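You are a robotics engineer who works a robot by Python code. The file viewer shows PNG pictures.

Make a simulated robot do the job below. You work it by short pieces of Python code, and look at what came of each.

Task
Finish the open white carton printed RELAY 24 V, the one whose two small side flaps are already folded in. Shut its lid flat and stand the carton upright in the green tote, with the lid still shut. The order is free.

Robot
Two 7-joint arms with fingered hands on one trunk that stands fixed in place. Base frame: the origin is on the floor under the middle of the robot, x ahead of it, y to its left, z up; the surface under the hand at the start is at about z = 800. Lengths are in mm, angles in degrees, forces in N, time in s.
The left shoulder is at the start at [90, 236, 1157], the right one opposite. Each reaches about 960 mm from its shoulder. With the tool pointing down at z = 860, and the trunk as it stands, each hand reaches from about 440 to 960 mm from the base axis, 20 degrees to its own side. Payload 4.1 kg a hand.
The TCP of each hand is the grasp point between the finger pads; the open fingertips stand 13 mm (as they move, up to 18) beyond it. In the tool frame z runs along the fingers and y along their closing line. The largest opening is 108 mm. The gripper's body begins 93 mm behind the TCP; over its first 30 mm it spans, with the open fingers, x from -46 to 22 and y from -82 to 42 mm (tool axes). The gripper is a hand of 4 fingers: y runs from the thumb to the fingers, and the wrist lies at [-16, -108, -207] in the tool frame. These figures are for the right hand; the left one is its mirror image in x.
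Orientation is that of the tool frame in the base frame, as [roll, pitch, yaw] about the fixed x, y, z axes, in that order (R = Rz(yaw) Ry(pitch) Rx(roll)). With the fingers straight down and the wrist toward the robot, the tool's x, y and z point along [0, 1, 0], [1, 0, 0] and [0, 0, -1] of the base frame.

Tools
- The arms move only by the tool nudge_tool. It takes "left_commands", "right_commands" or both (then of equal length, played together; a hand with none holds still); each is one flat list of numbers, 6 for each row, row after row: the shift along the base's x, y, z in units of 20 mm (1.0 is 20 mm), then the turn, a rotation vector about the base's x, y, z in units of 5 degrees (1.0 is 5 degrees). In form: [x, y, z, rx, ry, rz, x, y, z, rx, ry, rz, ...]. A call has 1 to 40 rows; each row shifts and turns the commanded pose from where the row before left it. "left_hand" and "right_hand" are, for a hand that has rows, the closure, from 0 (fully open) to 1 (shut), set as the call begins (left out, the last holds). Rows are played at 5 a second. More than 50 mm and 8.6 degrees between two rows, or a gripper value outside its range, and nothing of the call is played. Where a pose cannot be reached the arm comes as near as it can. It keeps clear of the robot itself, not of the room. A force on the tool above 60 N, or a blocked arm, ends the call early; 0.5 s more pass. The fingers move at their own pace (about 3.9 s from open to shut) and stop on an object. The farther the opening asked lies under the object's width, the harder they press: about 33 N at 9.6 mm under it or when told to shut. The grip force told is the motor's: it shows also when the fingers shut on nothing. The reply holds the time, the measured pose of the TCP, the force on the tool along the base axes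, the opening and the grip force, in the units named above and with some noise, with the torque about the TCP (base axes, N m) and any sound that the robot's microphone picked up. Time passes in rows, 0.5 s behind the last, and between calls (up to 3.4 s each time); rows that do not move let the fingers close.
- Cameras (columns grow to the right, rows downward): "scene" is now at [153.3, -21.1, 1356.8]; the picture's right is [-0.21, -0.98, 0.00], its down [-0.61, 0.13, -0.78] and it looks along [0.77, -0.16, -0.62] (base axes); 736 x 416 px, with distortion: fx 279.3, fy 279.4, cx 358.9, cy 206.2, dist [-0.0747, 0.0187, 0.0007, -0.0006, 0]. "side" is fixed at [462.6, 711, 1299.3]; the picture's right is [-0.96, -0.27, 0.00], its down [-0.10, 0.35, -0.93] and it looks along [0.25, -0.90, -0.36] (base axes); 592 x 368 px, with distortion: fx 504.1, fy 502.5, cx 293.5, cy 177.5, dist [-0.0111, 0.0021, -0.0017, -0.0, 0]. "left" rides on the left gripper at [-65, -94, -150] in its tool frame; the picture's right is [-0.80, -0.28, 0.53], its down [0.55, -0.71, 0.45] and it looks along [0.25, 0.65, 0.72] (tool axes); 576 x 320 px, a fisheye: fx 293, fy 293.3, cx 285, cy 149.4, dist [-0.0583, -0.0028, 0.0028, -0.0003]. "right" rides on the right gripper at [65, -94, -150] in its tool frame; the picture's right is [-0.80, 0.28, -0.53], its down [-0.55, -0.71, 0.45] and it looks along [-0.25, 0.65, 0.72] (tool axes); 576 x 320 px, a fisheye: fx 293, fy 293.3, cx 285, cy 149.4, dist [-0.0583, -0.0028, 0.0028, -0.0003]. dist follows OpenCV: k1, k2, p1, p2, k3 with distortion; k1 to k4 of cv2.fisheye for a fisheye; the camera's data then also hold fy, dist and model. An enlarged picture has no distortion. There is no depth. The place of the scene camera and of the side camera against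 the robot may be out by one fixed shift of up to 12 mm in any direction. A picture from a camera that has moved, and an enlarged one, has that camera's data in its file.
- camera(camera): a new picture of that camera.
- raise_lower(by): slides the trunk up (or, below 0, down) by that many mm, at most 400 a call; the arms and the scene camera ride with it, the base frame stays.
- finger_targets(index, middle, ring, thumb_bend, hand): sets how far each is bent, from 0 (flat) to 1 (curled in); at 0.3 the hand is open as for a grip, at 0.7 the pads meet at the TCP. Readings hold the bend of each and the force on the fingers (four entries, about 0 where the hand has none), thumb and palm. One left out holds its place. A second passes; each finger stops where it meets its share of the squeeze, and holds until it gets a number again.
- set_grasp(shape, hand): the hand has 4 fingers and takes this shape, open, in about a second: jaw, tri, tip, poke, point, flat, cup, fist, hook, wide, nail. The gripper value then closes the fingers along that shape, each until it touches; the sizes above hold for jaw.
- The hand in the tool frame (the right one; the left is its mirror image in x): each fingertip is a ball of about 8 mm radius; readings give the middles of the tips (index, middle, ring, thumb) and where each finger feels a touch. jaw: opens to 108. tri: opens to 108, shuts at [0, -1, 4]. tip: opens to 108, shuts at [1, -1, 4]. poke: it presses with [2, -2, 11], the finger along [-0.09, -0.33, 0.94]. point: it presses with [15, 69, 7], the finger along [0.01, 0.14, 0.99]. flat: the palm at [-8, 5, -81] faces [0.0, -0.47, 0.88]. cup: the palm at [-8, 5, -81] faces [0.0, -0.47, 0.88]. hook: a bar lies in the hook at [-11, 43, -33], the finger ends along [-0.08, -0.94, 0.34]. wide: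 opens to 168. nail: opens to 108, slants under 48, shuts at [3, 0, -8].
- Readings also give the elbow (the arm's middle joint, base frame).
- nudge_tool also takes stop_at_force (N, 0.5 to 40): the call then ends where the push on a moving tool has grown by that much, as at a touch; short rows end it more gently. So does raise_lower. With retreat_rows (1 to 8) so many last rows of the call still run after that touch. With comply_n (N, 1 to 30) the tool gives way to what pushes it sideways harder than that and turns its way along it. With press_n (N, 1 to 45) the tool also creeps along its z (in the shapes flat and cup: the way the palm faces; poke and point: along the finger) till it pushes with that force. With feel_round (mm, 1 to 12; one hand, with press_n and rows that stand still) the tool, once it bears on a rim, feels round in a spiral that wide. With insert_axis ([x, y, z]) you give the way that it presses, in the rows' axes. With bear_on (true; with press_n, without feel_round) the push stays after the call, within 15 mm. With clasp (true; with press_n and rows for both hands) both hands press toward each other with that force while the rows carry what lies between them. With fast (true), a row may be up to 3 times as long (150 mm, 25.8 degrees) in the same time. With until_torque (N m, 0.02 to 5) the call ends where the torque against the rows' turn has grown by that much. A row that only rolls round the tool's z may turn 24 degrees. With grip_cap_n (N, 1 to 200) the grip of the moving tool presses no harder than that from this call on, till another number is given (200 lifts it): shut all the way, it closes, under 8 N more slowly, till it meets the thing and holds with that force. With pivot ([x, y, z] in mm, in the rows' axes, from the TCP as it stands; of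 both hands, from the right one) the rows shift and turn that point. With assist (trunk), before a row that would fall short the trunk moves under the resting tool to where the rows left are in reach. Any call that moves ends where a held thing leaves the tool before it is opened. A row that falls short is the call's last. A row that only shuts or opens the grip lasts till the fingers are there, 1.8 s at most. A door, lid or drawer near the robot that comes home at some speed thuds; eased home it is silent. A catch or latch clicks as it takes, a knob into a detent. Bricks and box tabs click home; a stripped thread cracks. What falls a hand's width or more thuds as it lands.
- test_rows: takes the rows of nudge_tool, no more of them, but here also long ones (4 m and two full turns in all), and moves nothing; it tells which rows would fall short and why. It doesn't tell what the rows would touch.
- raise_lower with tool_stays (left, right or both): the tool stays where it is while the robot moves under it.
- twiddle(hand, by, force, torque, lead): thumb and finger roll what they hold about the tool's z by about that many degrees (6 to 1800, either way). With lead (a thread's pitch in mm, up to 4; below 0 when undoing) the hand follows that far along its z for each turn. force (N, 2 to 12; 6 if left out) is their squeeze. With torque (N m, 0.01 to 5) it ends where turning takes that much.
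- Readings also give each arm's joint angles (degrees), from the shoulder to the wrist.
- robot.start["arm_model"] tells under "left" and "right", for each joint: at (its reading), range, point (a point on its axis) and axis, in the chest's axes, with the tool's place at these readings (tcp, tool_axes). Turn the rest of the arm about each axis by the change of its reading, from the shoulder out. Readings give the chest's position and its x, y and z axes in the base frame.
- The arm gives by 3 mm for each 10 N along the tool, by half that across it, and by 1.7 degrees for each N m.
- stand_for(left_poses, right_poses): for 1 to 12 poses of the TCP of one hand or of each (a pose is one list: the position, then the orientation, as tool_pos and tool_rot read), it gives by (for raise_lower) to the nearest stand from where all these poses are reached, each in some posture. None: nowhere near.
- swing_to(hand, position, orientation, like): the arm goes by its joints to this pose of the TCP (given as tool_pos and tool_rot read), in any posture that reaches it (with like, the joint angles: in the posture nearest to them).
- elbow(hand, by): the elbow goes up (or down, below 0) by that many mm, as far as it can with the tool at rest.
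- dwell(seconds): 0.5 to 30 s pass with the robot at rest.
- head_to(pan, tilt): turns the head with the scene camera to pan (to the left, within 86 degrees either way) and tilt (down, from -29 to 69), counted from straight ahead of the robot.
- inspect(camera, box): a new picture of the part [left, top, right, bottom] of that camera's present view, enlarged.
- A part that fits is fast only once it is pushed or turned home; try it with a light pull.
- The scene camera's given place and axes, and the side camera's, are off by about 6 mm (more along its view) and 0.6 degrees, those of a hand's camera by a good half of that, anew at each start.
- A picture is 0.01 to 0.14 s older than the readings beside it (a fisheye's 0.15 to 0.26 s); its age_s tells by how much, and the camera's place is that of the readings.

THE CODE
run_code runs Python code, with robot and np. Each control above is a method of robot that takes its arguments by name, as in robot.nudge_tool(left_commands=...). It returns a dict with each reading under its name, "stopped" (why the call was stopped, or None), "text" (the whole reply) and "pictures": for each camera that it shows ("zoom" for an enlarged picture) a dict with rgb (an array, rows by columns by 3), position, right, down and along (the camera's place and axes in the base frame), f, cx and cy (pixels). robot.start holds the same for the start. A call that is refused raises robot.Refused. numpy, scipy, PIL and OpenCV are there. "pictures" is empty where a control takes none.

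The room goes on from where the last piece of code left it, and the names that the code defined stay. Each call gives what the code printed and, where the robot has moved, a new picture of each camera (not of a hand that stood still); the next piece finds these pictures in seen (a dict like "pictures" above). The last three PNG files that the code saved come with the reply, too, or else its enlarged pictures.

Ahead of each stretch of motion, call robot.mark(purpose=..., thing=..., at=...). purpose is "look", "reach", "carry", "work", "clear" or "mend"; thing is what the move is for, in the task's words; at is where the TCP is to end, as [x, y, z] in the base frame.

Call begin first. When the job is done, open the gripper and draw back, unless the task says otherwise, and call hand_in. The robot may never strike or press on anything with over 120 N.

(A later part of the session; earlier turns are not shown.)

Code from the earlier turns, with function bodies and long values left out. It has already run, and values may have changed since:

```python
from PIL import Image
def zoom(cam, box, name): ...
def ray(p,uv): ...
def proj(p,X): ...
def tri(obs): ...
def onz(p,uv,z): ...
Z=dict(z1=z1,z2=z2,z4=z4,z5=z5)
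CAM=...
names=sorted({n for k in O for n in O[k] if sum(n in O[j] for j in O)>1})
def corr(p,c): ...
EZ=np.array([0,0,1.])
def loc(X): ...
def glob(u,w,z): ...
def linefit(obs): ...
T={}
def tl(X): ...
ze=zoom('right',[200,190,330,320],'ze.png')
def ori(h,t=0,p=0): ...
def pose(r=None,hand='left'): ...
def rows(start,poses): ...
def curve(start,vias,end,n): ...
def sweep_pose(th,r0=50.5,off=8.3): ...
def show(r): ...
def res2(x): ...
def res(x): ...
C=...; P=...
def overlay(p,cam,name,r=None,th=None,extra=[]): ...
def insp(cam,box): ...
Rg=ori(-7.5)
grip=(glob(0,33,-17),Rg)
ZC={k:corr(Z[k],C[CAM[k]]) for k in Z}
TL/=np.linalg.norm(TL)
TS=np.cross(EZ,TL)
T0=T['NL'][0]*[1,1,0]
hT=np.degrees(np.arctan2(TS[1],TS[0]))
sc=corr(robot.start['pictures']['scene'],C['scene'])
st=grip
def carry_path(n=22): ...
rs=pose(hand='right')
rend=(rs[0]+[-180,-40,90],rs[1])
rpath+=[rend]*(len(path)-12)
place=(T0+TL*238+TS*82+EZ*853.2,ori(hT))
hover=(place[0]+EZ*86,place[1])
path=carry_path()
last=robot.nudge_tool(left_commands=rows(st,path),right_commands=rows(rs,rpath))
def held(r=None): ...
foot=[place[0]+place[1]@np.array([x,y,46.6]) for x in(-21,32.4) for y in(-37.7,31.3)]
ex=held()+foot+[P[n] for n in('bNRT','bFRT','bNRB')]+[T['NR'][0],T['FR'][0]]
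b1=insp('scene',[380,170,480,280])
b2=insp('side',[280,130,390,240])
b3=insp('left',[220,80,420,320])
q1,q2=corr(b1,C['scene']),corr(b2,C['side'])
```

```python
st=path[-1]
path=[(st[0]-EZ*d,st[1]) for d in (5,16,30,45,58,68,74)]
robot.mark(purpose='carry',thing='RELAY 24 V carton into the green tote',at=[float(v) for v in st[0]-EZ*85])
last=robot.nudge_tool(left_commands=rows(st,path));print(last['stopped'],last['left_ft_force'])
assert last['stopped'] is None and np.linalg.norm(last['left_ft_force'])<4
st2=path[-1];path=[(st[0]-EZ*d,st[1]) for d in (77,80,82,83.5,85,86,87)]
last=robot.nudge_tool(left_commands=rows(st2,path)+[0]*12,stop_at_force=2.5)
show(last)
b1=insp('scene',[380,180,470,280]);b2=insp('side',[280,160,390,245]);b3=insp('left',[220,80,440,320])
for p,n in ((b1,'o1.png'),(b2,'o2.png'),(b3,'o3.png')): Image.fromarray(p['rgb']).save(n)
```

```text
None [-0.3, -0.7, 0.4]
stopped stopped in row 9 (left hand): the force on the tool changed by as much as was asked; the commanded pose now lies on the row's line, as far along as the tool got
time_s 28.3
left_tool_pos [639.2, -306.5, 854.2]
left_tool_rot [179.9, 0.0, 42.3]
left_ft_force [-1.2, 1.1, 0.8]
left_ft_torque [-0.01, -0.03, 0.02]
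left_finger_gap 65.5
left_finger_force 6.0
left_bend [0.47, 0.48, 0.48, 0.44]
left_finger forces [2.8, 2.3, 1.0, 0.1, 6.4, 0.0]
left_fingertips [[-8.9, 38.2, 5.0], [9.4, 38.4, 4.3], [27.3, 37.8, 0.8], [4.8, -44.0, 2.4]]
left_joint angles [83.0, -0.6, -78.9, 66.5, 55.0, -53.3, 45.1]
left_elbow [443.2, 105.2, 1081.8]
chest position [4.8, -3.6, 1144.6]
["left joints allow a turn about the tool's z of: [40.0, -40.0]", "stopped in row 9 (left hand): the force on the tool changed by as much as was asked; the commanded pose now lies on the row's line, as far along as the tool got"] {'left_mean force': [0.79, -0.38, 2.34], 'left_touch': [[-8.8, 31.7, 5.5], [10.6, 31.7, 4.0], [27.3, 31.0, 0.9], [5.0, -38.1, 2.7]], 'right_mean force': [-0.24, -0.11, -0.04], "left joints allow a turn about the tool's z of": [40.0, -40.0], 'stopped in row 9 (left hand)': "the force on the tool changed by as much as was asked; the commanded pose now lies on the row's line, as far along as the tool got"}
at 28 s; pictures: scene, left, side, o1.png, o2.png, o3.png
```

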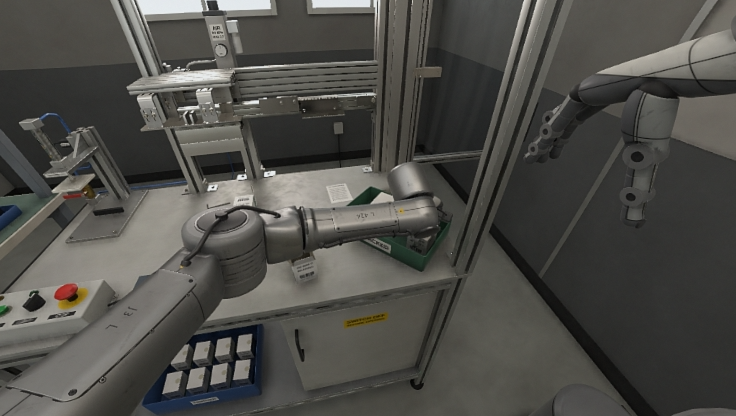

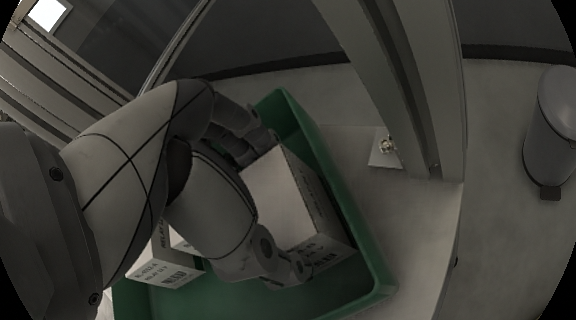

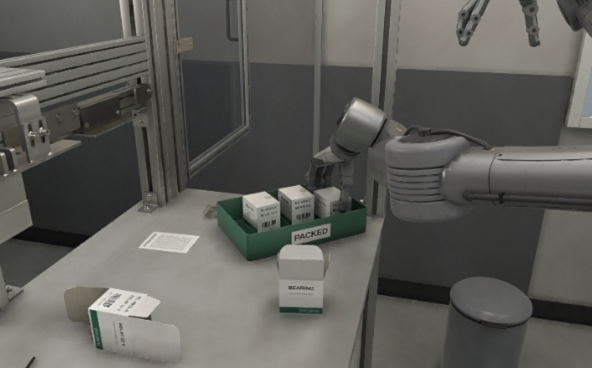

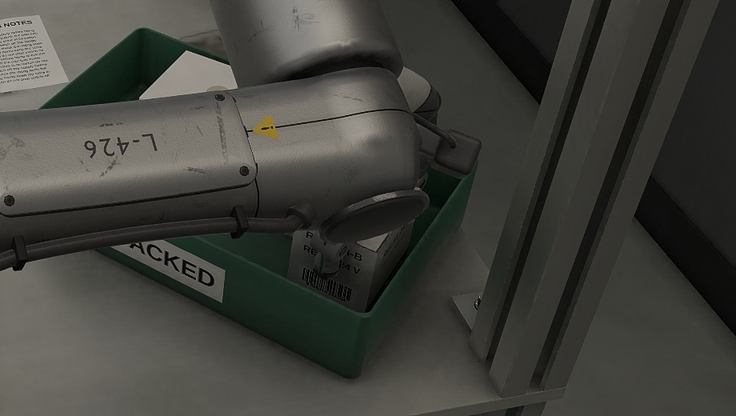

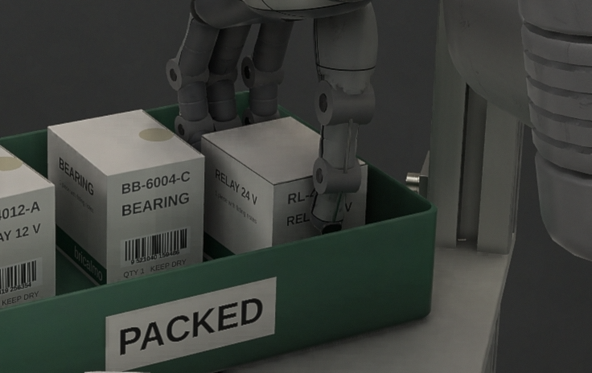

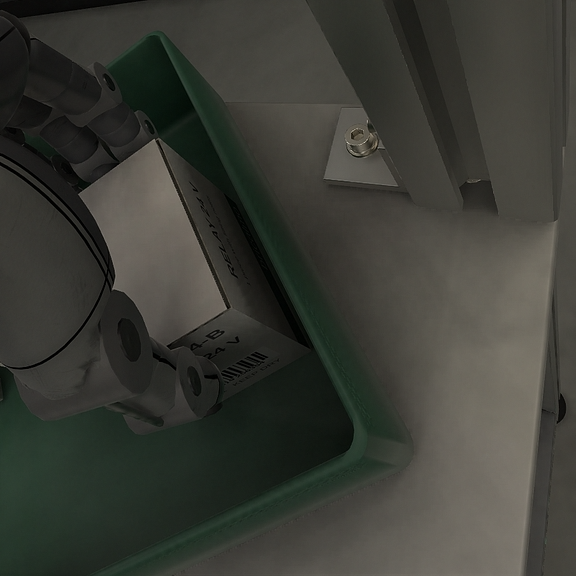

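```python
st=pose()
up=[(st[0]+EZ*d,st[1]) for d in (4,14,30,50)]
end=(np.array([640,-170,1040.]),ori(-38))
away=curve(up[-1],[st[0]+[0,35,120]],end,9)
t=robot.test_rows(left_commands=rows(st,up+away))['text'];print(t);assert t.startswith('every')
robot.mark(purpose='clear',thing='RELAY 24 V carton in the green tote',at=[float(v) for v in end[0]])
last=robot.nudge_tool(left_commands=[0]*12+rows(st,up),left_hand=0.14);print(last['stopped'],last['left_finger_gap'],last.get('heard'))
assert last['stopped'] is None and last['left_finger_gap']>85
last=robot.nudge_tool(left_commands=rows(up[-1],away),left_hand=0)
show(last)
b1=insp('scene',[385,215,450,275]);b2=insp('side',[205,165,385,270]);b3=insp('right',[175,85,295,190])
for p,n in ((b1,'o1.png'),(b2,'o2.png'),(b3,'o3.png')): Image.fromarray(p['rgb']).save(n)
```

```text
every row is in reach
left fingertips at the last pose, as now bent (base frame): [[665.0, -200.0, 1035.0], [677.0, -185.0, 1036.0], [688.0, -171.0, 1040.0], [609.0, -138.0, 1037.0]]
None 93.9 None
stopped None
time_s 33.2
left_tool_pos [642.5, -171.2, 1039.3]
left_tool_rot [179.9, -0.3, 51.8]
left_ft_force [-0.2, -0.1, 0.4]
left_ft_torque [0.01, 0.0, 0.0]
left_finger_gap 103.2
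left_finger_force 0.0
left_bend [0.31, 0.3, 0.3, 0.33]
left_finger forces [0.0, 0.0, 0.1, 0.0, 0.1, 0.0]
left_fingertips [[-9.2, 61.8, 4.2], [10.4, 60.8, 4.1], [28.4, 61.9, 0.6], [6.3, -60.8, 2.1]]
left_joint angles [91.0, 23.1, -67.7, 95.4, 62.8, -72.6, 55.4]
left_elbow [476.0, 235.9, 1185.6]
chest position [2.9, -1.9, 1142.0]
["left joints allow a turn about the tool's z of: [100.0, -100.0]"] {"left joints allow a turn about the tool's z of": [100.0, -100.0]}
at 33 s; pictures: scene, left, side, o1.png, o2.png, o3.png
```

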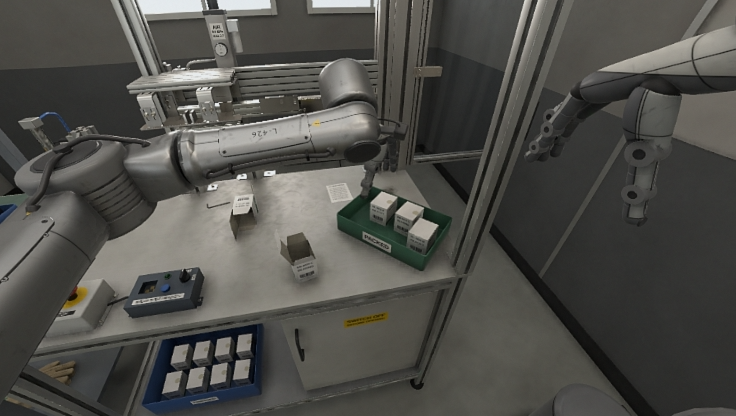

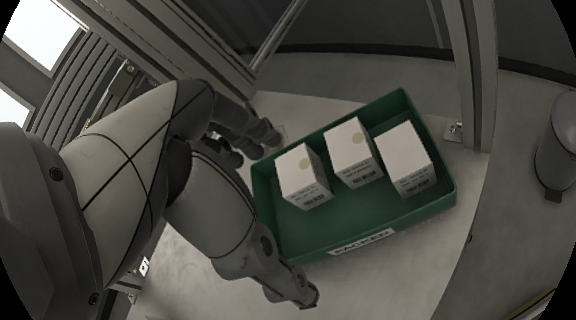

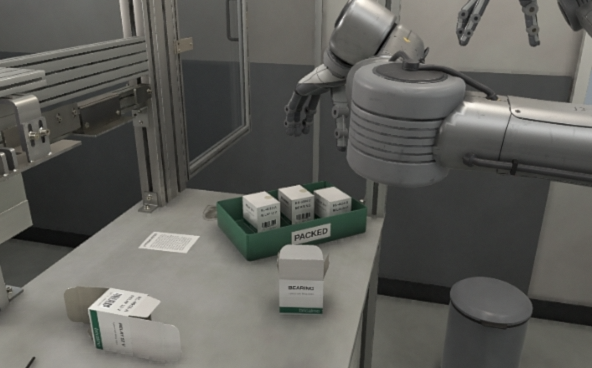

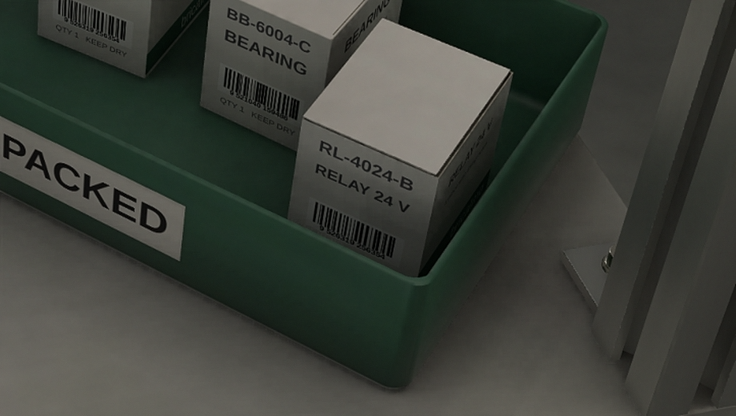

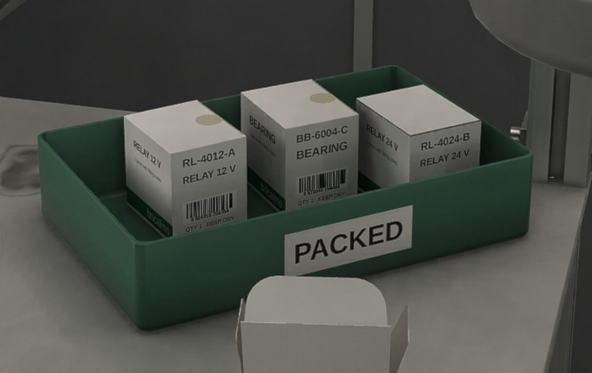

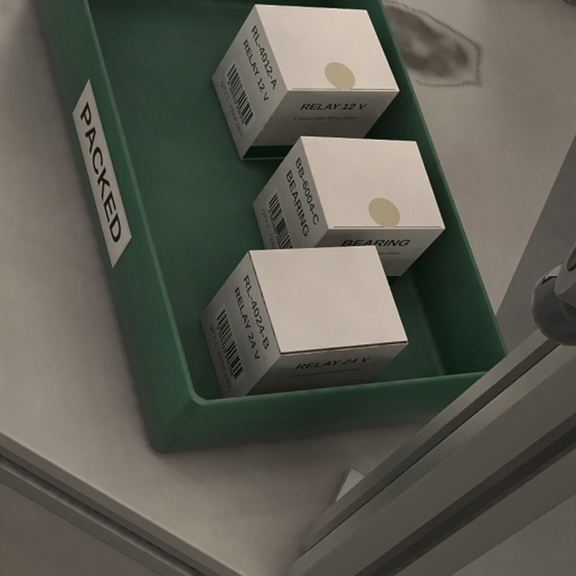

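Request:
hand_in()

```text
Handed in.
```

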